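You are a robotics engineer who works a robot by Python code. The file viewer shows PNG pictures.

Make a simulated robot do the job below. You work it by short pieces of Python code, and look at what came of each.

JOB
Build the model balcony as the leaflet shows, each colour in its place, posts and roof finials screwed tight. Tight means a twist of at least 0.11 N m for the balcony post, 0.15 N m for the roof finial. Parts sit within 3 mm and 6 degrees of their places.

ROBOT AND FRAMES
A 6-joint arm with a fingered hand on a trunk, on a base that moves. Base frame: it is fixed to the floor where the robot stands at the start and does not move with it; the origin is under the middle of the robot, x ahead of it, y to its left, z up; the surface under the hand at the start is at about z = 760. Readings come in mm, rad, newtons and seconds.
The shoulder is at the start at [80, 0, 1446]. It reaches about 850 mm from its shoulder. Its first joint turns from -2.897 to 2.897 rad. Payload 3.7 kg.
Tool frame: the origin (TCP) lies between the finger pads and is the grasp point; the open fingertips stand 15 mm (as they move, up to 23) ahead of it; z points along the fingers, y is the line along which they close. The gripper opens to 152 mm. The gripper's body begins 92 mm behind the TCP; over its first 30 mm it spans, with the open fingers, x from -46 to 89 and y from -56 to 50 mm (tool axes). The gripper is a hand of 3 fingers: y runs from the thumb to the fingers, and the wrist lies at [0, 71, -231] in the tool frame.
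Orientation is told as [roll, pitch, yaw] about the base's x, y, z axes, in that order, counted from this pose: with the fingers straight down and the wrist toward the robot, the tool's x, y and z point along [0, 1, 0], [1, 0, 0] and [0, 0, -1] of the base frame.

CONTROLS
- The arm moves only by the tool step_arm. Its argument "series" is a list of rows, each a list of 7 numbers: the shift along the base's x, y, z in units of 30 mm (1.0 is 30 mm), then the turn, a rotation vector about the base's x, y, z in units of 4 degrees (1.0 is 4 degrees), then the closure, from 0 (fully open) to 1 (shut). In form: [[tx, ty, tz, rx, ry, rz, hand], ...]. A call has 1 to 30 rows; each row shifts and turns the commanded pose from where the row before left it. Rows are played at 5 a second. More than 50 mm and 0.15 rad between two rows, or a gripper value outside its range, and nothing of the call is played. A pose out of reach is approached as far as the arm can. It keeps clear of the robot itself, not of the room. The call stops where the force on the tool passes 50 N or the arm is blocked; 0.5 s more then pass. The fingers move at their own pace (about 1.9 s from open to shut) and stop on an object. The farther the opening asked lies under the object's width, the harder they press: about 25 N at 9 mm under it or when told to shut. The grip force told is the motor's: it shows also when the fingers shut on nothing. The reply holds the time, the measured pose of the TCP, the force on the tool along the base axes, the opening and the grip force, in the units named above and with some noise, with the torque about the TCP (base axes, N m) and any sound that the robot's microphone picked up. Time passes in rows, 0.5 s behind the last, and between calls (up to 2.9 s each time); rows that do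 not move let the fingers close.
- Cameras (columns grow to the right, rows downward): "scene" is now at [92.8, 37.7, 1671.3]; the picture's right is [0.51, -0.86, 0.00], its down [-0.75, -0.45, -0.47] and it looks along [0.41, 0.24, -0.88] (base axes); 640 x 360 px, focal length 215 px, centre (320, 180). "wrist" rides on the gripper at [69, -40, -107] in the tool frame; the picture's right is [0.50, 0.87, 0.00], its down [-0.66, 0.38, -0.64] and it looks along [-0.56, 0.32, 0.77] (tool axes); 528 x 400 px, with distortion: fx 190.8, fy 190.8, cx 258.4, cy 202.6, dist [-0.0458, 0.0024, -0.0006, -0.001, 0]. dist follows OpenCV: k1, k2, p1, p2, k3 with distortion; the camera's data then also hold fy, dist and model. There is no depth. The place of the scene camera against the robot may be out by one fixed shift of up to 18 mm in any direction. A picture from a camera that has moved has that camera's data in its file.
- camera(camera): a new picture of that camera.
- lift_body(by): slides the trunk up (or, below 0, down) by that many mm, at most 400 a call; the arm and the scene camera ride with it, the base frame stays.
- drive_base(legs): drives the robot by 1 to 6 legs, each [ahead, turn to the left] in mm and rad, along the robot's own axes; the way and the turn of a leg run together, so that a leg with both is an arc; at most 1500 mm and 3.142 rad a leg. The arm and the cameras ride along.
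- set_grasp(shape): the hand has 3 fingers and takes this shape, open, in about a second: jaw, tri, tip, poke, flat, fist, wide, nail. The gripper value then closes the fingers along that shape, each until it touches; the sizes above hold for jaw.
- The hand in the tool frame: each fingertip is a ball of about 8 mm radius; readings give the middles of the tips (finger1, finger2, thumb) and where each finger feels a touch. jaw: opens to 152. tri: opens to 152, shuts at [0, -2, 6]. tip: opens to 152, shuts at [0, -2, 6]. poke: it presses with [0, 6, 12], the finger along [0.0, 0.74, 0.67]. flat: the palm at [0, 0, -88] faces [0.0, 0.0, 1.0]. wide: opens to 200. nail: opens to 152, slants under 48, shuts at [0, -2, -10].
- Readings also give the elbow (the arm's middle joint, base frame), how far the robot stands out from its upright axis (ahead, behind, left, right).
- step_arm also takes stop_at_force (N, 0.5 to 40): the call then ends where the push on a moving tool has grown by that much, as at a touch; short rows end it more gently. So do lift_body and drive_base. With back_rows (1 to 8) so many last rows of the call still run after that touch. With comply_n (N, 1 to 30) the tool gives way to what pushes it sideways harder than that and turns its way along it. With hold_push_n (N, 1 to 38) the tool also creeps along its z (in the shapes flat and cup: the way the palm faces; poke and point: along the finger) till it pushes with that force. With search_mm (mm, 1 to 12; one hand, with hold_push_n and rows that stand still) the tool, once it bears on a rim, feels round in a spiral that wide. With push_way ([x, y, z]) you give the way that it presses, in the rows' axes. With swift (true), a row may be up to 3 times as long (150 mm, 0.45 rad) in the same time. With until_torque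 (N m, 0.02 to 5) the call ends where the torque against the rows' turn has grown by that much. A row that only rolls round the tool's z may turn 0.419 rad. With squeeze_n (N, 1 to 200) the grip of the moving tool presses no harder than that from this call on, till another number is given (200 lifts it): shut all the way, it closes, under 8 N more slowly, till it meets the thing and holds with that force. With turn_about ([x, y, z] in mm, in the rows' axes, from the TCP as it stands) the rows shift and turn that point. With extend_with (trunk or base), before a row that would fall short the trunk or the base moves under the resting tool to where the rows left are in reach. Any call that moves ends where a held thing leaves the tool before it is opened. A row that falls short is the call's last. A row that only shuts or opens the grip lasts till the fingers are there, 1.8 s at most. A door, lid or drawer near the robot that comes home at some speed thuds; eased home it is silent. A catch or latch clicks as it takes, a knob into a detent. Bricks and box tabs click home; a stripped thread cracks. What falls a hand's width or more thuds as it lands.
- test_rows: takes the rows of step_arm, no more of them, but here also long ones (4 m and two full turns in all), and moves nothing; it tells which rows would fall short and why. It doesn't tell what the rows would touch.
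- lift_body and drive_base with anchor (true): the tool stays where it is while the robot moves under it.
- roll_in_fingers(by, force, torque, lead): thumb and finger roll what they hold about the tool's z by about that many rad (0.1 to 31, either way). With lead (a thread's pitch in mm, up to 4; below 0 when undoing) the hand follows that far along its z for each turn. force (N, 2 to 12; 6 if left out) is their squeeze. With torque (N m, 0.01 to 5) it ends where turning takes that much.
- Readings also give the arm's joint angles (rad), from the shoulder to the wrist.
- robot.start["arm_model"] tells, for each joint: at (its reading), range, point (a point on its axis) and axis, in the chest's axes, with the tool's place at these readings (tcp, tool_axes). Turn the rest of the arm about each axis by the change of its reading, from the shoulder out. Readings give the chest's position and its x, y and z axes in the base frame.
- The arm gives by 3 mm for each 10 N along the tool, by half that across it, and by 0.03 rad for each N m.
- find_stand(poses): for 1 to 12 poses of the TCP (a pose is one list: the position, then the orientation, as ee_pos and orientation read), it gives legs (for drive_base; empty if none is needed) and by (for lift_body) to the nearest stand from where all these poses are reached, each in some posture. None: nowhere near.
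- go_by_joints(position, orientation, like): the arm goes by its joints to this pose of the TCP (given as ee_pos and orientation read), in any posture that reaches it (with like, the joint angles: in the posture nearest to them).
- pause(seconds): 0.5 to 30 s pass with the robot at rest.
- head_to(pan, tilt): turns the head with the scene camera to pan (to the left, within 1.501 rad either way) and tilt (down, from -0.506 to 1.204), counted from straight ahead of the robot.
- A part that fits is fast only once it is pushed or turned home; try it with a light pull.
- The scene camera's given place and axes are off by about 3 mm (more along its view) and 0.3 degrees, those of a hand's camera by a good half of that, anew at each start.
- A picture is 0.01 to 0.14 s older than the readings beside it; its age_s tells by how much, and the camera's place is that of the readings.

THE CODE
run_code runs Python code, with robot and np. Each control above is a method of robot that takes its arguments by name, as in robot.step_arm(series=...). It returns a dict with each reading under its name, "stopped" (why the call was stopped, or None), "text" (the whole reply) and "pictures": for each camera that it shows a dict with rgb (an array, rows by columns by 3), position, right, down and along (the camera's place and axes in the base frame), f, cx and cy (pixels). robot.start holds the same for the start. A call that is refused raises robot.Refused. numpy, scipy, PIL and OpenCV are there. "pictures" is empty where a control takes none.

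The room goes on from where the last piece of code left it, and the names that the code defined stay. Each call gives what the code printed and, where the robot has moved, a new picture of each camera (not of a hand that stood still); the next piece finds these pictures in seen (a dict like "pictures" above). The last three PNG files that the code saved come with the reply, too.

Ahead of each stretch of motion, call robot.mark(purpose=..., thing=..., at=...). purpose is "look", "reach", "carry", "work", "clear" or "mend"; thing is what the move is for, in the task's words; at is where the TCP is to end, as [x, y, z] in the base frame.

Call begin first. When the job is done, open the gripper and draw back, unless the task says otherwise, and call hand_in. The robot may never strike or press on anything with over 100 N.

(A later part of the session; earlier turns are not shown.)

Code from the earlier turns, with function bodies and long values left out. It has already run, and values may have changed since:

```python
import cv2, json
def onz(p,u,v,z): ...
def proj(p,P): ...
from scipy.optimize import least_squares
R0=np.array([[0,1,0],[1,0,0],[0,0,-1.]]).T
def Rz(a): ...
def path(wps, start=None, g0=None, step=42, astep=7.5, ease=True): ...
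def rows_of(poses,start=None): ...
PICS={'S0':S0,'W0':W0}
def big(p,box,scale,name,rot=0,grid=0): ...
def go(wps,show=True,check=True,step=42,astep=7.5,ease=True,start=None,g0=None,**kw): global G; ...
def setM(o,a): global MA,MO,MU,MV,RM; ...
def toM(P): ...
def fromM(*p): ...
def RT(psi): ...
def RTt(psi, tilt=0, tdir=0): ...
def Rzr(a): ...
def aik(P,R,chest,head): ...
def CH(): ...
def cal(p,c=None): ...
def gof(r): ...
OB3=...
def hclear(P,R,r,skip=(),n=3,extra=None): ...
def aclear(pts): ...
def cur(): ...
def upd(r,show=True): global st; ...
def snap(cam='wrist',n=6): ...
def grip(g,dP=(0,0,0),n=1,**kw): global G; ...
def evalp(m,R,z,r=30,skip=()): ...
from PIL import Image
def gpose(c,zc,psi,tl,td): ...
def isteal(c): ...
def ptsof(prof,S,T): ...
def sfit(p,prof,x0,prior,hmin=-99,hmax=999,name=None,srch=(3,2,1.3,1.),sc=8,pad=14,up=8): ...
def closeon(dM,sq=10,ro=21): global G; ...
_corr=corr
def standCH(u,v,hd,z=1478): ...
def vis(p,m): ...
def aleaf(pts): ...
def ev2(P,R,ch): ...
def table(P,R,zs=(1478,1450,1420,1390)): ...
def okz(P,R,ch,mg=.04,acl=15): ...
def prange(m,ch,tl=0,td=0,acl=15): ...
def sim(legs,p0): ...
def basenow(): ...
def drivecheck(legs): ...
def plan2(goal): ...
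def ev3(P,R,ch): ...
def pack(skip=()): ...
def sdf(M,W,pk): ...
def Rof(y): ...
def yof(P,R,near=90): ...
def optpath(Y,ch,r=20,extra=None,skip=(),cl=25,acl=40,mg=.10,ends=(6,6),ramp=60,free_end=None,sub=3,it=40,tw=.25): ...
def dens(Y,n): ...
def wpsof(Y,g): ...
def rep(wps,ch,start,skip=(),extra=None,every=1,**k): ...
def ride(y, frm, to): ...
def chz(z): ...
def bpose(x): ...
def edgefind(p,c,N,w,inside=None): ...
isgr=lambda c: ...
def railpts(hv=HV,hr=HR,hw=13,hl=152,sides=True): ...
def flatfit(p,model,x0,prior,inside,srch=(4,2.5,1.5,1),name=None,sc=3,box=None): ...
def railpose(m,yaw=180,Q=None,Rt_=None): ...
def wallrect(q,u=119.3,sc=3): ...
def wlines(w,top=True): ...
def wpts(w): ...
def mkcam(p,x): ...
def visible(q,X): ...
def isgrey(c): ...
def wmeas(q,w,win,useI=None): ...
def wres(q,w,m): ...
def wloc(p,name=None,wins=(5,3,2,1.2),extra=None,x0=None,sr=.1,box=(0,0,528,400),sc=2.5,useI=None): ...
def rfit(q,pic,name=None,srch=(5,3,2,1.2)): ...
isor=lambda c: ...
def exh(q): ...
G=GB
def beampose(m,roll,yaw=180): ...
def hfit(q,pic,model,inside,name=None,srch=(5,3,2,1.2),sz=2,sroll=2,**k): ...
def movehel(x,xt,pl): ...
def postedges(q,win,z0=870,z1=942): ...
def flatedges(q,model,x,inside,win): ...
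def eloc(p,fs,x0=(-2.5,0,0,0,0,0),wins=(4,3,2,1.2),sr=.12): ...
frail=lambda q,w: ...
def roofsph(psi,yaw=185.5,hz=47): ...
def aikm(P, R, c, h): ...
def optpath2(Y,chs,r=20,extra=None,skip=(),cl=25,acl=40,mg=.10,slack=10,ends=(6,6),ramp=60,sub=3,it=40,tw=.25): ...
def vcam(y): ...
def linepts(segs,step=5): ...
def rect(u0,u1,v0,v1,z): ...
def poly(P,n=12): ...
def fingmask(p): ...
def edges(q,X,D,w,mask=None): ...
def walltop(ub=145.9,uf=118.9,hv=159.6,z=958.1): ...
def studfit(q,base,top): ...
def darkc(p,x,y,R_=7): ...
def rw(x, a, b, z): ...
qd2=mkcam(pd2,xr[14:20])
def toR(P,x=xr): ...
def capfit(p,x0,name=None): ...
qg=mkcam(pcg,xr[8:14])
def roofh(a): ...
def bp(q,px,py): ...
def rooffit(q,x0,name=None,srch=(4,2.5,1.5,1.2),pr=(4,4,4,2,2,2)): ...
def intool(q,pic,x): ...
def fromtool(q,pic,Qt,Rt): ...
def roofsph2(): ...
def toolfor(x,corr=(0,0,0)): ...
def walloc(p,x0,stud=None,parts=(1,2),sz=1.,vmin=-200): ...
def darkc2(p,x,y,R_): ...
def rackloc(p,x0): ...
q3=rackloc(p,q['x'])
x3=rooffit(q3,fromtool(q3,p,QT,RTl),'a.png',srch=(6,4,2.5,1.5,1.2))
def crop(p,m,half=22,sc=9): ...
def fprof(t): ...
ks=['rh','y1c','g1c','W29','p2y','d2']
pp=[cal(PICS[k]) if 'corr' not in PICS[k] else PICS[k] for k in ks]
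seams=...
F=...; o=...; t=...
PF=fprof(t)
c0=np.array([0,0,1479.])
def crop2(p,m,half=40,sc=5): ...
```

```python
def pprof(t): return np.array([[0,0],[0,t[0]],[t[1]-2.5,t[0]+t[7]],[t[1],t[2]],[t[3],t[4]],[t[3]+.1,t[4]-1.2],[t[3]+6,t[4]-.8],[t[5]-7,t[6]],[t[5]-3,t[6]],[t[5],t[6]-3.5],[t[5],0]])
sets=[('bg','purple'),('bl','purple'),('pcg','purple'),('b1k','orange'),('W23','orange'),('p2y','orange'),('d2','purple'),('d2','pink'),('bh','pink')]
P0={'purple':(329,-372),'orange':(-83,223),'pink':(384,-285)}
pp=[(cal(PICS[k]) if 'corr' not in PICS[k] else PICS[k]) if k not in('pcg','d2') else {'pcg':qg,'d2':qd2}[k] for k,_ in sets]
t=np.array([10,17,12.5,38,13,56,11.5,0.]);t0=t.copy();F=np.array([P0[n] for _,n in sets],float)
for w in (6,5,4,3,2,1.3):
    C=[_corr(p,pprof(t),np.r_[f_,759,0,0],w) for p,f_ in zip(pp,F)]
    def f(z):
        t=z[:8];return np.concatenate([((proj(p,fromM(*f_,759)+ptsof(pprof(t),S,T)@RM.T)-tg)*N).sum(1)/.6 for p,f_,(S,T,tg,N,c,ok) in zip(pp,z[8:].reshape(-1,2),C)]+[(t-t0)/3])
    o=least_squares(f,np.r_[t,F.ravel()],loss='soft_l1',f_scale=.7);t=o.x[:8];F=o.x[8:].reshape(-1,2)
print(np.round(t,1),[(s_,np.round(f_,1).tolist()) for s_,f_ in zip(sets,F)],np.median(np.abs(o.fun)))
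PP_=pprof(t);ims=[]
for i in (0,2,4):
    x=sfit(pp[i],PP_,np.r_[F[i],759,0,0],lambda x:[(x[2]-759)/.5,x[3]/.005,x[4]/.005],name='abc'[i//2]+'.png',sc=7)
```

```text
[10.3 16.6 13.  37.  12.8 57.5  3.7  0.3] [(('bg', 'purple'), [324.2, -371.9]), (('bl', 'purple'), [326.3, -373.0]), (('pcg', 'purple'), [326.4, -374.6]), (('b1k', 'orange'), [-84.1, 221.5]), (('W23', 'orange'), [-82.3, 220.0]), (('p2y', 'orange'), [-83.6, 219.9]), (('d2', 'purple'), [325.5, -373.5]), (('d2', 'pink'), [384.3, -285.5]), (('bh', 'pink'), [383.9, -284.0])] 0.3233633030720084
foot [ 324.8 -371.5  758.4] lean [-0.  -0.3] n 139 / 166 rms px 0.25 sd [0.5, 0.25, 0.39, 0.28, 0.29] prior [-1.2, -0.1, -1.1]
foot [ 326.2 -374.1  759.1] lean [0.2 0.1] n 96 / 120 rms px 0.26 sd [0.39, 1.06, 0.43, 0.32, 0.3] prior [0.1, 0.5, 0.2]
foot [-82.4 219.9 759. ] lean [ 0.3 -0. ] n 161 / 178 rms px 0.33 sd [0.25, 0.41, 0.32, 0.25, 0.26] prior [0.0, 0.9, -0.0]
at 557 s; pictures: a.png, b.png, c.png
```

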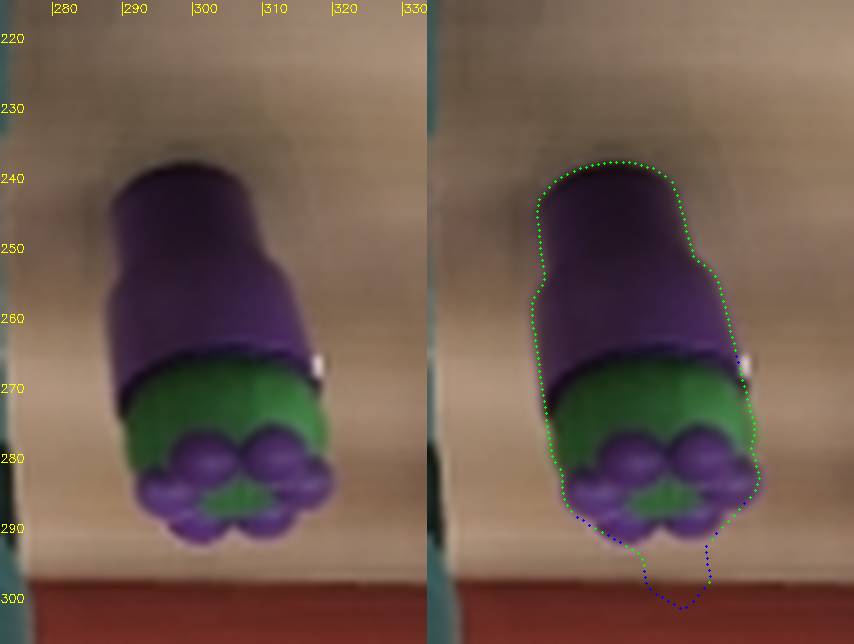

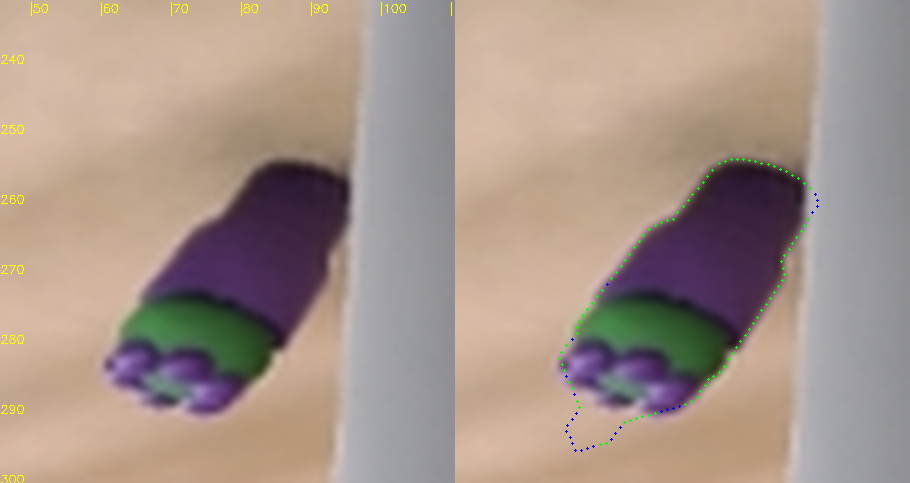

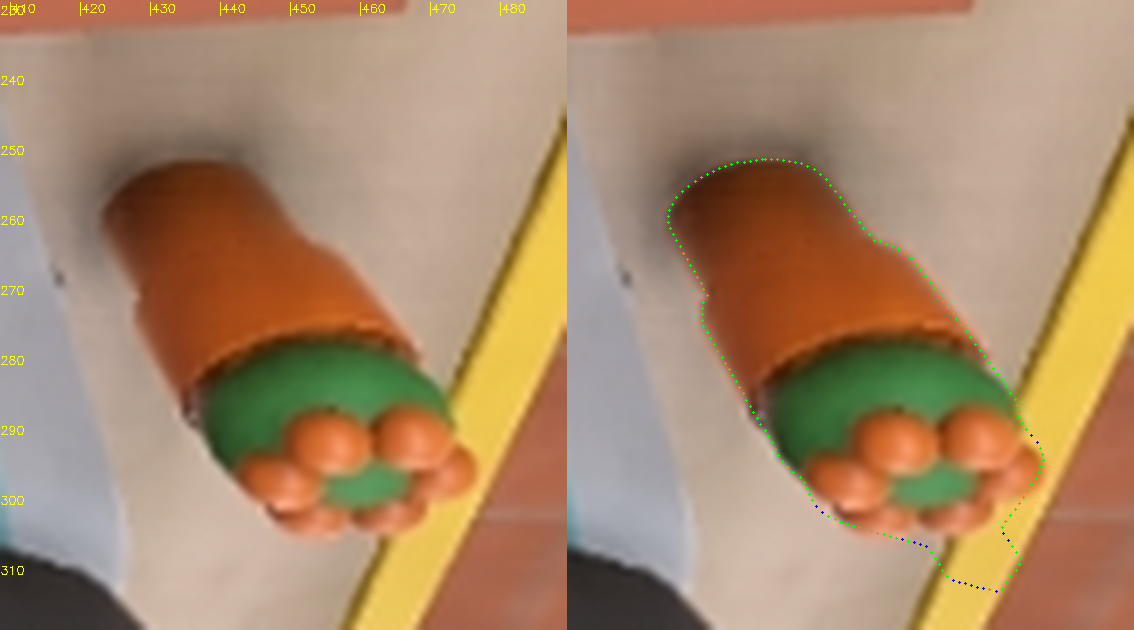

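```python
OB3['pink']=('c',(384.2,-285),13.2,758,807);OB3['purple']=('c',(325.7,-373.3),13.2,758,807);OB3['orange']=('c',(-83.3,220.4),13.2,758,807)
def stand_back(s):
    u,v,t=basenow();return u-s*np.cos(t),v-s*np.sin(t),np.degrees(t)
def best(m,poses,stnd,zs=range(1180,1481,20),dz=(0,),acl=15):
    out=[]
    for zc in zs:
        c,h=standCH(*stnd,z=min(zc,1479))
        for ps,tl,td in poses:
            ms=[];es=[];ac=[]
            for d in dz:
                q,mg,pts=aik(fromM(m[0],m[1],m[2]+d),RTt(ps,tl,td),c,h)
                if q is None:ms=[-1];break
                ms.append(mg);es.append((Rzr(h).T@(pts[1]-c))[0]);ac.append(aclear(pts)[0])
            if min(ms)>.03:out.append((round(min(min(ms)*200,min(es),min(ac))),zc,ps,round(min(ms),2),round(min(es)),min(ac)))
    return max(out) if out else None
for ps in (0,90,105,120,135,150,240):print(ps,[hclear(*gpose((-53,0),z,ps,15,0),r_,n=2) for z,r_ in((798,21),(815,21),(798,28))])
for s in (0,40,80,120,160,200,270):
    S_=stand_back(s);print('back',s,np.round(S_))
    print('  pink',best((384,-285,791),[(p,21,p-120) for p in range(80,170,10)],S_),'purple',best((326,-373,791),[(p,21,p-120) for p in range(60,170,10)],S_),'orange',best((-83,220,791),[(p,21,p-120) for p in range(100,240,10)],S_))
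    print('  holes',[best((-55,v,804),[(120,15,0),(135,15,0),(0,15,0)],S_,dz=(0,20)) for v in(85,0,-85)])
```

```text
0 [[(-1, 'base', 'f2_2'), (11, 'roofP', 'neck')], [(15, 'railP', 'f1_1'), (16, 'base', 'f2_2')], [(-3, 'base', 'f2_2'), (11, 'roofP', 'neck')]]
90 [[(-5, 'railP', 'f1_1'), (-1, 'base', 'f0_2')], [(-1, 'railP', 'f1_1'), (9, 'b18', 'f1_1')], [(-8, 'railP', 'f1_1'), (-2, 'base', 'f0_2')]]
105 [[(-1, 'base', 'f0_2'), (3, 'railP', 'f1_1')], [(6, 'railP', 'f1_1'), (16, 'b18', 'f1_1')], [(-3, 'base', 'f0_2'), (0, 'railP', 'f1_1')]]
120 [[(-1, 'base', 'f0_2'), (14, 'railP', 'f1_1')], [(15, 'railP', 'f2_1'), (16, 'base', 'f0_2')], [(-3, 'base', 'f0_2'), (12, 'railP', 'f2_1')]]
135 [[(-1, 'base', 'f0_2'), (3, 'railP', 'f2_1')], [(6, 'railP', 'f2_1'), (16, 'b-18', 'f2_1')], [(-3, 'base', 'f0_2'), (0, 'railP', 'f2_1')]]
150 [[(-5, 'railP', 'f2_1'), (-1, 'base', 'f0_2')], [(-1, 'railP', 'f2_1'), (9, 'b-18', 'f2_1')], [(-8, 'railP', 'f2_1'), (-2, 'base', 'f0_2')]]
240 [[(-19, 'beamP', 'cam'), (-9, 'roofP', 'cam')], [(-22, 'beamP', 'cam'), (-22, 'roofP', 'cam')], [(-19, 'beamP', 'cam'), (-9, 'roofP', 'cam')]]
back 0 [-152. -215.   -3.]
  pink (48, 1440, 90, np.float64(0.24), 250, 59) purple (38, 1440, 60, np.float64(0.19), 261, 62) orange (60, 1460, 220, np.float64(0.55), 60, 60)
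  holes [(38, 1480, 0, np.float64(0.54), 81, 38), (38, 1480, 0, np.float64(0.52), 78, 38), (38, 1480, 0, np.float64(0.55), 65, 38)]
back 40 [-192. -213.   -3.]
  pink (39, 1440, 110, np.float64(0.2), 258, 39) purple (40, 1400, 60, np.float64(0.2), 286, 42) orange (69, 1400, 210, np.float64(0.9), 69, 78)
  holes [(38, 1480, 0, np.float64(0.49), 89, 38), (38, 1480, 0, np.float64(0.44), 74, 38), (38, 1480, 0, np.float64(0.43), 40, 38)]
back 80 [-232. -210.   -3.]
  pink (29, 1360, 90, np.float64(0.2), 307, 29) purple (23, 1360, 60, np.float64(0.12), 320, 32) orange (78, 1400, 210, np.float64(0.91), 78, 81)
  holes [(41, 1480, 135, np.float64(0.2), 68, 104), (38, 1480, 0, np.float64(0.38), 74, 38), (31, 1480, 0, np.float64(0.34), 31, 38)]
back 120 [-272. -208.   -3.]
  pink (19, 1340, 100, np.float64(0.12), 329, 19) purple (13, 1340, 70, np.float64(0.06), 336, 19) orange (83, 1460, 200, np.float64(0.49), 83, 100)
  holes [(54, 1480, 135, np.float64(0.27), 83, 104), (46, 1480, 135, np.float64(0.23), 81, 104), (56, 1480, 135, np.float64(0.28), 74, 104)]
back 160 [-312. -205.   -3.]
  pink (4, 1280, 100, np.float64(0.07), 359, 4) purple (0, 1340, 90, np.float64(0.07), 335, 0) orange (94, 1460, 200, np.float64(0.47), 96, 100)
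  holes [(70, 1480, 135, np.float64(0.35), 96, 104), (67, 1480, 135, np.float64(0.34), 85, 104), (63, 1480, 135, np.float64(0.43), 63, 104)]
back 200 [-352. -203.   -3.]
  pink (-15, 1260, 120, np.float64(0.03), 371, -15) purple (-23, 1300, 100, np.float64(0.12), 347, -23) orange (104, 1440, 190, np.float64(0.52), 104, 116)
  holes [(74, 1460, 135, np.float64(0.37), 109, 104), (88, 1480, 135, np.float64(0.44), 92, 104), (68, 1480, 120, np.float64(0.43), 68, 92)]
back 270 [-422. -199.   -3.]
  pink None purple (-36, 1200, 150, np.float64(0.07), 376, -36) orange (123, 1240, 180, np.float64(0.66), 123, 130)
  holes [(94, 1440, 135, np.float64(0.47), 136, 104), (104, 1480, 135, np.float64(0.61), 117, 104), (92, 1480, 120, np.float64(0.59), 93, 92)]
at 557 s; pictures: none, as the robot has not moved
```

```python
OB3['finR']=('c',(132.2,-120),14,967,1001);OB3['finL']=('c',(132.2,120),14,967,1001)
def fm(b): return None if b is None else tuple(float(x) if i==3 else int(x) for i,x in enumerate(b[1:],1))
for u_ in (-190,-230,-250,-270):
  for v_ in (-210,-270):
    for hd in (-3.5,25):
        S_=(u_,v_,hd);print(S_,'pink',fm(best((384,-285,791),[(p,21,p-120) for p in range(80,150,10)],S_,zs=range(1300,1481,20))),'purple',fm(best((326,-373,791),[(p,21,p-120) for p in range(60,150,10)],S_,zs=range(1300,1481,20))),'holes',[fm(best((-55,v,804),[(120,15,0)],S_,dz=(0,20),zs=(1440,1480))) for v in(85,0,-85)])
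```

```text
(-190, -210, -3.5) pink (1440, 110, 0.23, 254, 37) purple (1400, 60, 0.23, 282, 39) holes [(1480, 120, 0.09, 55, 92), None, None]
(-190, -210, 25) pink (1400, 90, 0.23, 263, 47) purple (1380, 60, 0.3, 250, 24) holes [(1480, 120, 0.04, 108, 92), None, None]
(-190, -270, -3.5) pink (1420, 100, 0.19, 267, 41) purple (1400, 60, 0.22, 281, 39) holes [(1440, 120, 0.06, 49, 92), (1480, 120, 0.05, 60, 92), None]
(-190, -270, 25) pink (1420, 100, 0.18, 266, 42) purple (1420, 70, 0.19, 255, 40) holes [(1480, 120, 0.1, 135, 92), None, None]
(-230, -210, -3.5) pink (1340, 80, 0.14, 324, 28) purple (1360, 60, 0.15, 316, 28) holes [(1480, 120, 0.14, 72, 92), (1480, 120, 0.06, 78, 92), (1480, 120, 0.07, 82, 92)]
(-230, -210, 25) pink (1380, 100, 0.18, 278, 34) purple (1400, 80, 0.11, 259, 28) holes [(1480, 120, 0.1, 117, 92), (1480, 120, 0.07, 77, 92), (1480, 120, 0.12, 38, 92)]
(-230, -270, -3.5) pink (1380, 100, 0.17, 295, 26) purple (1360, 60, 0.15, 314, 28) holes [(1440, 120, 0.1, 68, 92), (1480, 120, 0.1, 74, 92), (1480, 120, 0.05, 79, 92)]
(-230, -270, 25) pink (1380, 100, 0.15, 293, 29) purple (1380, 70, 0.15, 282, 27) holes [(1480, 120, 0.12, 149, 92), (1480, 120, 0.08, 104, 92), (1480, 120, 0.08, 65, 92)]
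(-250, -210, -3.5) pink (1340, 90, 0.16, 322, 24) purple (1360, 70, 0.19, 311, 15) holes [(1480, 120, 0.17, 80, 92), (1480, 120, 0.1, 80, 92), (1480, 120, 0.12, 77, 92)]
(-250, -210, 25) pink (1360, 100, 0.12, 294, 31) purple (1400, 90, 0.09, 259, 18) holes [(1480, 120, 0.13, 122, 92), (1480, 120, 0.12, 77, 92), (1480, 120, 0.19, 30, 92)]
(-250, -270, -3.5) pink (1360, 100, 0.12, 313, 23) purple (1360, 70, 0.19, 309, 14) holes [(1440, 120, 0.12, 78, 92), (1480, 120, 0.13, 80, 92), (1480, 120, 0.1, 80, 92)]
(-250, -270, 25) pink (1380, 110, 0.1, 296, 23) purple (1360, 70, 0.09, 299, 25) holes [(1480, 120, 0.11, 157, 92), (1480, 120, 0.12, 108, 92), (1480, 120, 0.13, 64, 92)]
(-270, -210, -3.5) pink (1340, 100, 0.15, 324, 16) purple (1340, 70, 0.11, 331, 15) holes [(1480, 120, 0.2, 87, 92), (1480, 120, 0.14, 83, 92), (1480, 120, 0.18, 73, 92)]
(-270, -210, 25) pink (1300, 90, 0.17, 318, 20) purple (1380, 90, 0.05, 273, 15) holes [(1480, 120, 0.17, 127, 92), (1480, 120, 0.17, 78, 92), (1480, 120, 0.26, 25, 92)]
(-270, -270, -3.5) pink (1360, 110, 0.09, 318, 17) purple (1340, 70, 0.11, 329, 14) holes [(1440, 120, 0.15, 87, 92), (1480, 120, 0.17, 86, 92), (1480, 120, 0.14, 81, 92)]
(-270, -270, 25) pink (1300, 90, 0.11, 336, 12) purple (1360, 80, 0.11, 294, 12) holes [(1440, 120, 0.09, 153, 92), (1480, 120, 0.16, 113, 92), (1480, 120, 0.18, 64, 92)]
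at 557 s; pictures: none, as the robot has not moved
```

```python
del OB3['finR'],OB3['finL']
y0=yof(*cur(),near=210);print(np.round(y0,1))
Y=[[67,1,1046,208,0,0],[140,-60,1045,185,0,0],[230,-160,1010,160,0,0],[300,-250,920,138,0,0],[324,-293.5,838,126,0,0]]
Yf=optpath2(dens(Y,9),CH(),r=33,cl=25,acl=35,mg=.08,slack=9,ends=(10,18),it=40,tw=1.0)
print(np.round(Yf).astype(int))
rep(wpsof(Yf,gof(33)),CH(),cur(),every=2,g0=gof(35),skip=())
print([evalp((324,-293.5,786),RT(126),z) for z in(1420,1430,1440)],hclear(fromM(324,-293.5,786),RT(126),29,skip=('fin2',)))
```

```text
[  67.3    1.7 1010.1  210.2   -0.1   -0.2]
cost 4.4 in 28 s, 35 it
[[  67    1 1046  208    0    0]
 [ 111  -32 1058  197    0    0]
 [ 148  -68 1048  187    0    0]
 [ 181 -105 1024  176    0    0]
 [ 211 -142  992  166    0    0]
 [ 241 -180  956  156    0    0]
 [ 269 -218  918  146    0    0]
 [ 296 -256  878  136    0    0]
 [ 324 -294  838  126    0    0]]
0 [67, 1, 1036, 209, 0, 0] lim 0.16 dq 0.00 e70 (137, 'roofP') [(6, 'chimP', 'f1_2'), (40, 'roofP3', 'f2_2')]
2 [114, -35, 1058, 196, 0, 0] lim 0.10 dq 0.18 e73 (130, 'roofP') [(25, 'chimP', 'f1_2'), (61, 'roofP3', 'f0_2')]
4 [163, -83, 1040, 182, 0, 0] lim 0.18 dq 0.13 e68 (131, 'roofP') [(50, 'wsR', 'f0_2'), (57, 'roofP', 'f0_2')]
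6 [205, -135, 999, 168, 0, 0] lim 0.35 dq 0.11 e66 (131, 'roofP') [(34, 'roofP', 'f0_2'), (43, 'wall', 'f0_2')]
8 [244, -185, 952, 155, 0, 0] lim 0.53 dq 0.12 e81 (105, 'leaf') [(60, 'roofP', 'f0_1'), (68, 'wall', 'f0_1')]
10 [281, -234, 901, 142, 0, 0] lim 0.69 dq 0.16 e115 (70, 'leaf') [(98, 'fin2', 'f2_2'), (101, 'room', 'f2_1')]
12 [316, -283, 850, 129, 0, 0] lim 0.85 dq 0.22 e169 (56, 'leaf') [(43, 'fin2', 'f2_2'), (46, 'pink', 'f2_2')]
13 [324, -294, 838, 126, 0, 0] lim 0.74 dq 0.11 e185 (58, 'leaf') [(35, 'fin2', 'f0_2'), (37, 'pink', 'f1_2')]
['0.77/e183/a4', '0.71/e187/a11', '0.65/e191/a20'] [(12, 'table', 'f0_2'), (23, 'purple', 'f2_1'), (29, 'pink', 'f1_2')]
at 557 s; pictures: none, as the robot has not moved
```

```python
for ps in (90,100,105,110,120,130):
    print(ps,[evalp((324,-293.5,786),RT(ps),z) for z in(1430,1440,1450,1460,1470,1479)],hclear(fromM(324,-293.5,786),RT(ps),29,skip=('fin2','table'),n=2))
```

```text
90 ['0.47/e236/a43', '0.39/e243/a55', '0.30/e251/a67', '0.19/e262/a70', '0.03/e279/a70', '   OUT   '] [(-1, 'pink', 'f1_1'), (5, 'purple', 'f2_1')]
100 ['0.55/e221/a32', '0.48/e226/a42', '0.40/e233/a53', '0.31/e242/a64', '0.20/e253/a78', '0.06/e268/a82'] [(7, 'purple', 'f2_1'), (8, 'pink', 'f1_1')]
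105 ['0.59/e213/a27', '0.52/e219/a37', '0.45/e225/a47', '0.36/e233/a58', '0.26/e243/a70', '0.14/e255/a82'] [(9, 'purple', 'f2_1'), (12, 'pink', 'f1_1')]
110 ['0.62/e207/a23', '0.56/e212/a32', '0.49/e217/a41', '0.41/e225/a51', '0.31/e234/a63', '0.21/e244/a73'] [(11, 'purple', 'f2_1'), (16, 'pink', 'f1_1')]
120 ['0.68/e194/a15', '0.62/e198/a23', '0.55/e204/a32', '0.48/e210/a41', '0.40/e218/a51', '0.31/e227/a60'] [(19, 'purple', 'f2_1'), (24, 'pink', 'f1_1')]
130 ['0.73/e183/a10', '0.67/e187/a17', '0.61/e192/a25', '0.54/e198/a33', '0.46/e205/a42', '0.38/e212/a50'] [(27, 'purple', 'f2_1'), (29, 'pink', 'f2_2')]
at 557 s; pictures: none, as the robot has not moved
```

```python
robot.mark(purpose='clear',thing='roof',at=fromM(67,1,1048).tolist())
r=grip(gof(37),dP=(0,0,-1.0),n=0)
p=snap(n=3);q4=rackloc(p,q3['x']);x4=rooffit(q4,x3);B,Rr=bpose(x4);print([toM(B+Rr@[68.5,s,-9]) for s in(120,-120)])
```

```text
t 558.3 M [  67.3    1.1 1008.4] F [ 0.3  0.1 -0.1] T [0.02, 0.03, 0.03] w 58.1 gf 0.0 stop: None
    fingertips: [[31.5, 18.3, 6.4], [-32.1, 19.7, 5.0], [-0.3, -37.1, 6.0]]
corr [-1.28, 0.21, -0.89, -0.01, -0.11, 0.11] [-0.0, -0.2, 0.5, 0.1, -0.5, 0.0, -0.2, 0.1, 0.3, 0.6, 0.5, -0.1, -0.5, -0.3]
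roof [64.73, 0.57, 967.61, -0.14, -0.23, -0.12] sd [0.05, 0.08, 0.09, 0.04, 0.1, 0.05]
    {0: (20, -0.14), 1: (48, 0.02), 2: (11, -0.06), 3: (36, 0.01), 4: (9, -0.08), 5: (7, -0.06), 6: (4, -0.05), 7: (7, 0.11), 8: (53, -0.05)}
[array([133.6, 120.4, 958.6]), array([ 133. , -119.6,  959.1])]
at 558 s; pictures: scene, wrist
```

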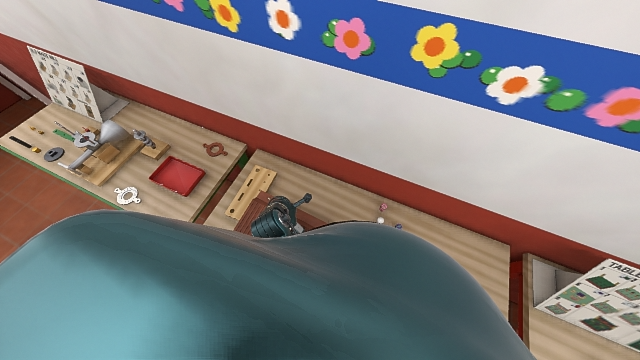

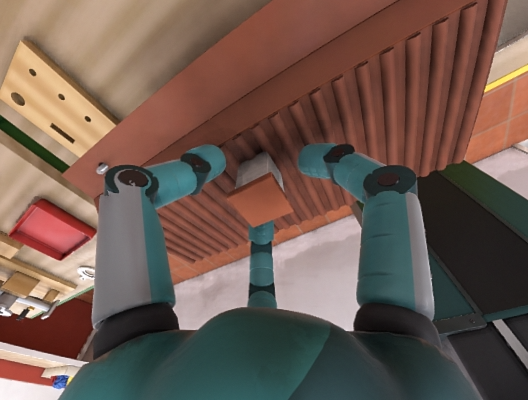

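```python
robot.mark(purpose='reach',thing='roof finial',at=fromM(324,-293.5,786).tolist())
P,R=cur()
def gorows(pre,wps,step=42,astep=7.5,**kw):
    global G
    pp=list(pre)+path(wps,start=pre[-1][:2] if pre else None,g0=pre[-1][2] if pre else None,step=step,astep=astep);rows=rows_of(pp)
    t=robot.test_rows(series=rows[:30])['text']
    if 'every row' not in t: print('NOT MOVED:',t);return None
    for i in range(0,len(rows),30):
        r=upd(robot.step_arm(series=rows[i:i+30],**kw))
        if r['stopped']:break
    G=wps[-1][2];return r
Yf[-1]=[324.5,-292.5,832,126,0,0]
r=gorows([(P+[0,0,17],R,G),(P+[0,0,38],R,G)],wpsof(Yf[1:],[G]+[gof(30)]*7))
pf2=snap();PICS['pf2']=pf2;big(pf2,(150,60,380,290),4,'a.png',grid=20)
```

```text
t 562.3 M [ 324.3 -292.8  832.5] F [0.3 0.1 0.7] T [-0.03, -0.01, 0.0] w 44.0 gf 0.0 stop: None
    fingertips: [[25.8, 15.0, 5.3], [-26.2, 14.9, 6.4], [-0.6, -29.1, 6.5]]
at 562 s; pictures: scene, wrist, a.png
```

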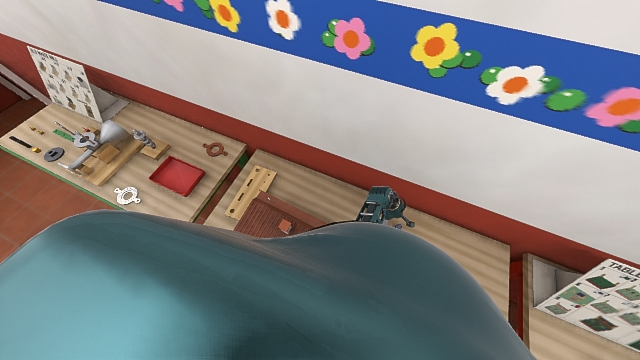

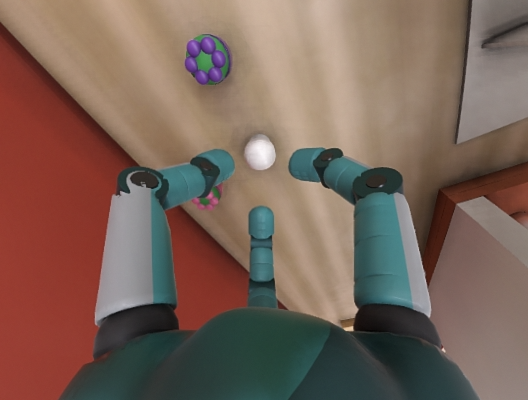

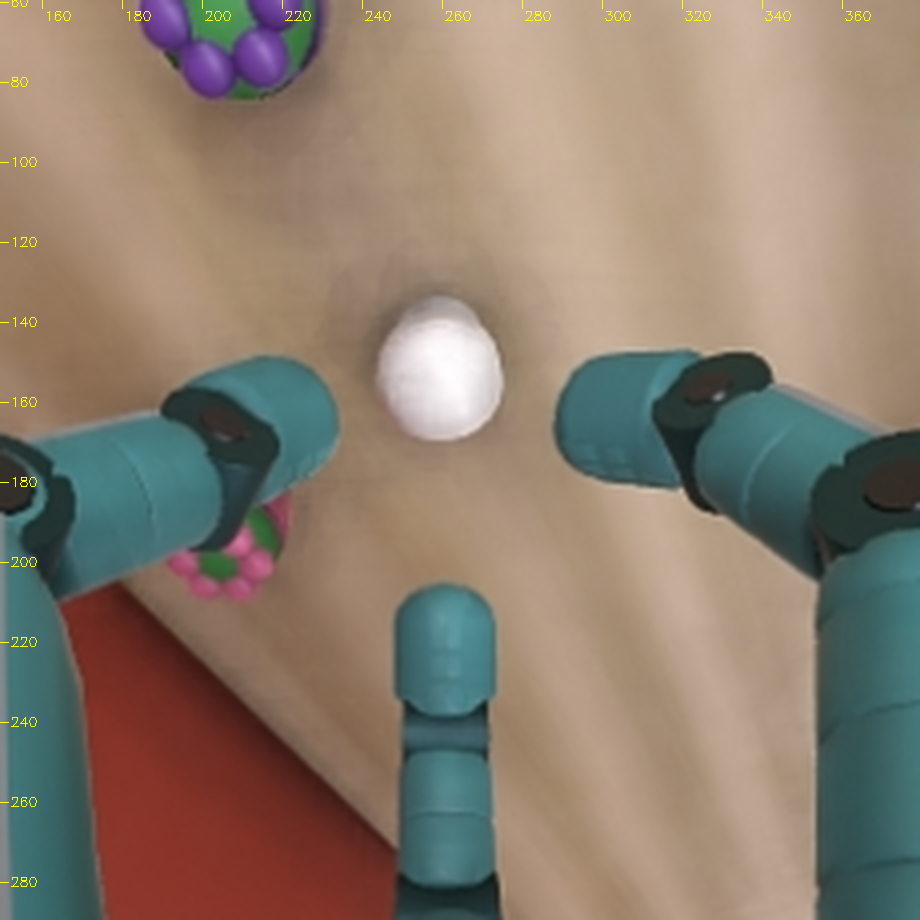

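```python
PF=np.array([[0,0],[0,10.9],[11.3,10.9],[14.3,13.2],[24.2,14],[30.2,10.1],[33,0]])
upr=lambda z0:(lambda x:[(x[2]-z0)/.5,x[3]/.005,x[4]/.005])
x=sfit(cal(pf2),PF,np.r_[324,-293,759,0,0],upr(759.3),name='a.png',sc=8,srch=(4,3,2,1.3))
print(toM(cur()[0]))
```

```text
foot [ 323.4 -297.   759.2] lean [-0.  -0.1] n 102 / 110 rms px 0.25 sd [0.13, 0.21, 0.44, 0.26, 0.31] prior [-0.3, -0.1, -0.4]
[ 324.3 -292.8  832.5]
at 562 s; pictures: a.png
```

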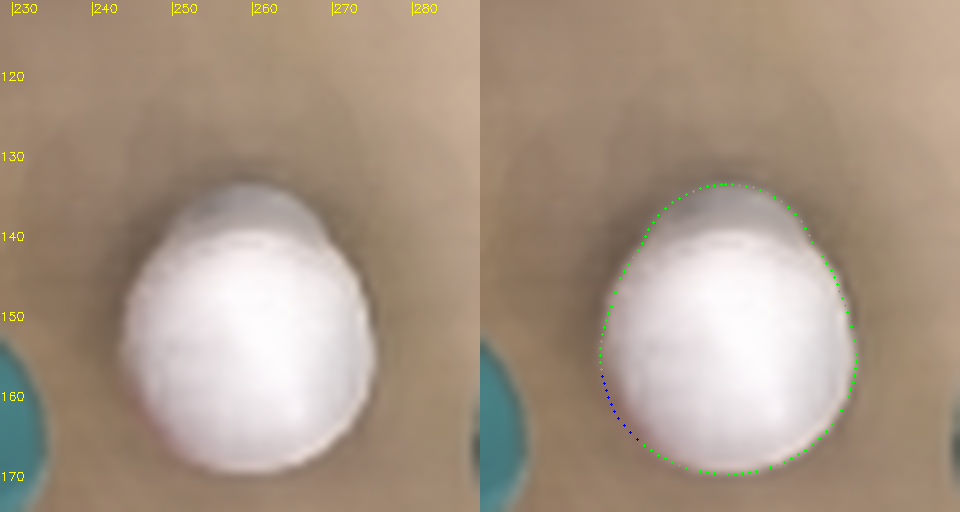

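```python
R=RT(126)
r=go([(fromM(323.4,-297,808),R,gof(30)),(fromM(323.4,-297,786),R,gof(29))],step=22)
p=snap(n=3);x=sfit(cal(p),PF,np.r_[323.4,-297,759,0,0],upr(759.3),name='a.png',sc=6,srch=(4,3,2,1.3));d=x[:2]-toM(cur()[0])[:2];print(d)
if np.linalg.norm(d)<3:
    r=closeon([*d,0],sq=10,ro=27)
    pfg=snap(n=4);PICS['pfg']=pfg;xg_=sfit(cal(pfg),PF,x,lambda x:[(x[2]-760)/2,x[3]/.05,x[4]/.05],name='b.png',sc=6,srch=(4,3,2,1.3))
```

```text
t 563.7 M [ 324.5 -297.5  785.5] F [ 1.3 -0.4 -0.1] T [0.01, 0.03, 0.02] w 42.1 gf 0.0 stop: None
    fingertips: [[25.0, 14.8, 5.4], [-24.7, 15.0, 5.7], [0.4, -29.0, 6.5]]
foot [ 324.1 -297.9  759.1] lean [-0.1 -0.2] n 141 / 141 rms px 0.24 sd [0.12, 0.2, 0.31, 0.27, 0.43] prior [-0.4, -0.4, -0.9]
[-0.4 -0.4]
t 565.5 M [ 324.3 -297.4  785.3] F [-0.7 -0.6  1.2] T [0.03, 0.04, -0.01] w 27.7 gf 10.1 stop: None
    fingertips: [[16.0, 9.5, 5.2], [-17.4, 9.8, 5.0], [-0.1, -21.2, 4.3]] | touch: [[11.6, 6.0, 4.3], [-11.4, 6.0, 4.4], [-0.3, -14.6, 5.1]]
foot [ 324.2 -299.7  758.3] lean [1.6 0.9] n 123 / 142 rms px 0.30 sd [0.15, 0.25, 0.58, 0.53, 0.92] prior [-0.9, 0.5, 0.3]
at 566 s; pictures: scene, wrist, a.png, b.png
```

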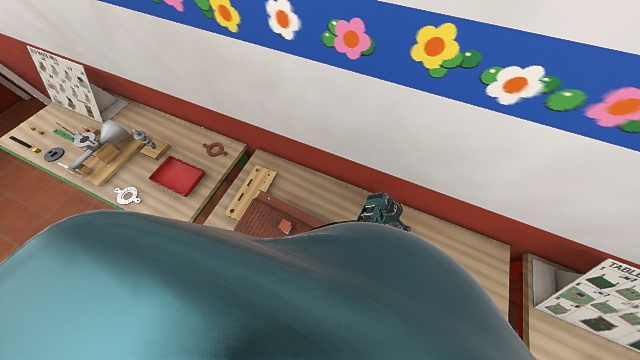

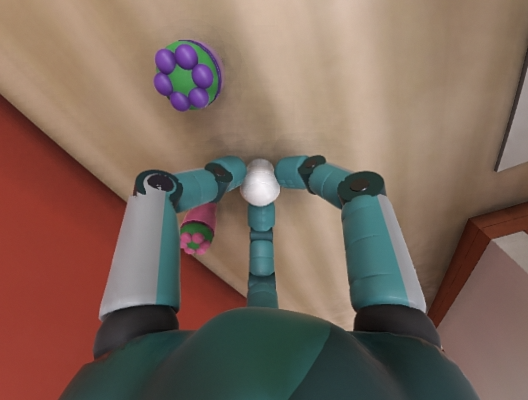

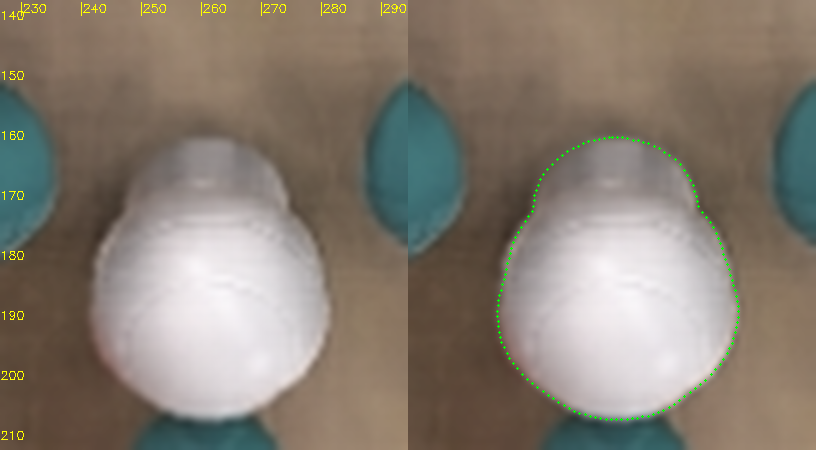

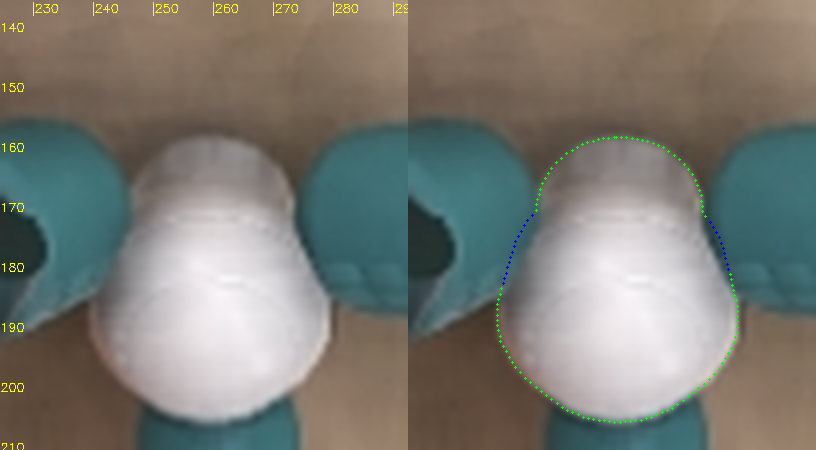

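```python
del OB3['fin2']
exf=np.array([[0,0,8,14],[0,0,17,11.]])
y0=yof(*cur(),near=126)
Yl=np.array([[324.3,-297,815,126,0,0],[335,-262,900,126,0,0],[358,-195,985,124,0,0],[374,-137,1032,122,0,0]])
rep(wpsof(Yl,1),CH(),cur(),extra=exf,g0=1,every=1)
for s in np.linspace(0,275,8):
    S_=stand_back(s);y=ride(Yl[-1],basenow(),(S_[0],S_[1],np.radians(S_[2])));print(np.round(y[:4]),hclear(fromM(y[:3]),Rof(y),20,extra=exf,n=2),evalp(y[:3],Rof(y),1479) if s==0 else '')
S_=stand_back(275);print(prange((132.2,-120,995),standCH(*S_,z=1479)),prange((132.2,-120,1010),standCH(*S_,z=1479)))
T_=drivecheck([[-275,0]])
```

```text
0 [324, -297, 807, 126, 0, 0] lim 0.54 dq 0.00 e200 (52, 'leaf') [(19, 'table', 'held'), (28, 'pink', 'f1_2')]
1 [326, -291, 844, 126, 0, 0] lim 0.77 dq 0.22 e184 (60, 'leaf') [(39, 'pink', 'held'), (56, 'table', 'held')]
2 [331, -274, 880, 126, 0, 0] lim 0.84 dq 0.15 e181 (72, 'leaf') [(58, 'pink', 'held'), (61, 'room', 'body')]
3 [337, -255, 912, 126, 0, 0] lim 0.71 dq 0.13 e184 (84, 'leaf') [(53, 'room', 'body'), (87, 'pink', 'held')]
4 [345, -232, 943, 125, 0, 0] lim 0.58 dq 0.12 e194 (86, 'room') [(44, 'room', 'body'), (119, 'pink', 'held')]
5 [354, -207, 972, 124, 0, 0] lim 0.47 dq 0.11 e208 (74, 'room') [(33, 'room', 'body'), (153, 'pink', 'held')]
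6 [362, -181, 998, 123, 0, 0] lim 0.37 dq 0.10 e223 (63, 'room') [(23, 'room', 'body'), (168, 'roofP', 'f0_1')]
7 [370, -151, 1022, 122, 0, 0] lim 0.28 dq 0.09 e239 (51, 'room') [(12, 'room', 'body'), (185, 'roofP', 'f0_1')]
8 [374, -137, 1032, 122, 0, 0] lim 0.25 dq 0.03 e246 (46, 'room') [(7, 'room', 'body'), (193, 'roofP', 'f0_1')]
[ 374. -137. 1032.  122.] [(7, 'room', 'body'), (189, 'roofP', 'f0_1')] 0.25/e246/a46
[ 335. -135. 1032.  122.] [(46, 'room', 'body'), (157, 'roofP', 'f0_1')] 
[ 296. -132. 1032.  122.] [(85, 'room', 'body'), (124, 'roofP', 'f0_2')] 
[ 256. -130. 1032.  122.] [(94, 'roofP', 'f0_2'), (99, 'wsR', 'f0_2')] 
[ 217. -127. 1032.  122.] [(67, 'roofP', 'f0_2'), (70, 'wsR', 'f0_2')] 
[ 178. -125. 1032.  122.] [(44, 'roofP', 'held'), (46, 'wsR', 'f0_2')] 
[ 139. -123. 1032.  122.] [(28, 'wsR', 'held'), (36, 'roofP', 'held')] 
[ 100. -120. 1032.  122.] [(22, 'roofP3', 'held'), (28, 'roofP2', 'held')] 
-60..-60,70..180,200..290 -60..-60,80..180,200..290
end [-427. -198.] -3.5 column-table min 93 end 366 leg 237
at 566 s; pictures: none, as the robot has not moved
```

```python
robot.mark(purpose='carry',thing='roof finial',at=fromM(132.2,-120,1002).tolist())
Yl=np.array([[324.3,-297,815,126,0,0],[332,-262,900,127,0,0],[348,-195,985,128,0,0],[360,-136,1032,128,0,0]])
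r=go(wpsof(Yl,1))
if r and not r['stopped'] and r['gripper_width']>24:
    r=upd(robot.drive_base(legs=[[-268,0]]));print(np.round(basenow(),3))
    pf3=snap();PICS['pf3']=pf3;big(pf3,(0,0,528,400),2.2,'a.png',grid=40)
```

```text
t 567.9 M [ 358.9 -134.4 1031.6] F [-1.2  0.   0.1] T [0.0, -0.02, 0.02] w 28.7 gf 10.1 stop: None
    fingertips: [[15.5, 9.2, 4.3], [-15.4, 9.6, 4.9], [-0.1, -21.2, 4.3]] | touch: [[12.0, 6.4, 5.6], [-12.5, 6.1, 4.8], [0.0, -15.3, 4.7]]
t 570.3 M [  91.6 -117.7 1033.9] F [-1.3 -0.4  0.4] T [-0.01, -0.03, -0.02] w 28.7 gf 10.0 stop: None
    fingertips: [[15.5, 9.2, 4.3], [-15.4, 9.6, 4.9], [-0.1, -21.2, 4.3]] | touch: [[12.1, 6.3, 4.3], [-11.5, 5.8, 4.9], [-0.5, -15.1, 5.0]]
[-417.9 -194.2   -0.1]
at 570 s; pictures: scene, wrist, a.png
```

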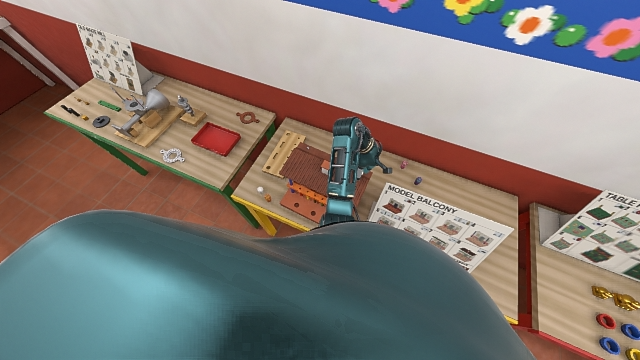

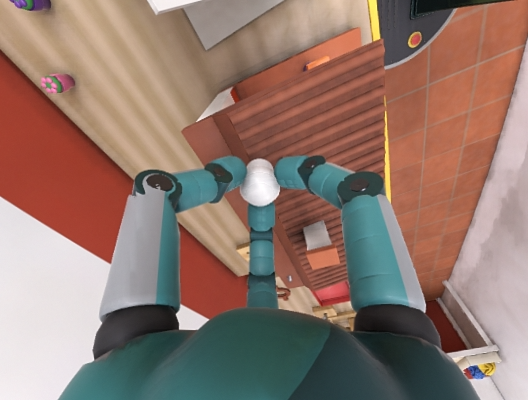

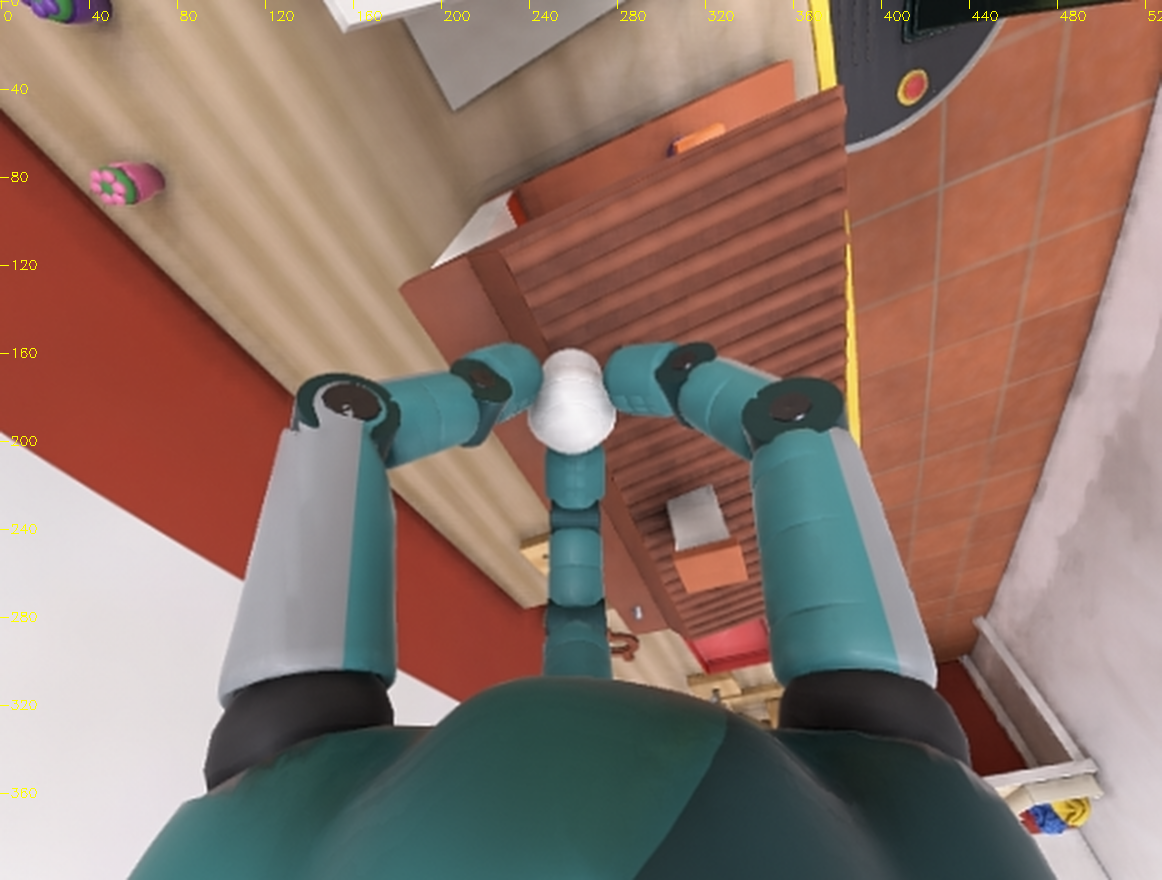

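```python
print([evalp((132.2,-120,z),RT(ps),1479) for z in(1027,1002) for ps in (175,178,181,184)],[evalp((132.2,-120,z),RT(ps),1479) for z in(1002,994) for ps in (68,74,80,86)])
r=go([(fromM(133,-120,1027),RT(179),1)])
pf4=snap();PICS['pf4']=pf4;big(pf4,(0,0,528,400),2.2,'a.png',grid=40);big(pf4,(225,125,295,215),10,'b.png',grid=5)
```

```text
['0.14/e235/a205', '0.09/e234/a205', '0.03/e234/a205', '-0.03/e234/a205', '0.16/e229/a188', '0.10/e228/a190', '0.04/e228/a191', '-0.02/e228/a190'] ['-0.02/e322/a182', '0.01/e315/a180', '0.05/e309/a177', '0.09/e302/a175', '0.01/e323/a176', '0.04/e316/a173', '0.08/e309/a171', '0.12/e302/a169']
t 572.7 M [ 133.9 -120.2 1025.7] F [ 0.4  1.3 -0.2] T [-0.0, -0.01, -0.02] w 28.7 gf 9.5 stop: None
    fingertips: [[15.5, 9.2, 4.3], [-15.4, 9.6, 4.9], [-0.1, -21.2, 4.3]] | touch: [[12.4, 5.9, 5.4], [-12.1, 6.3, 4.8], [1.2, -14.3, 5.3]]
at 573 s; pictures: scene, wrist, a.png, b.png
```

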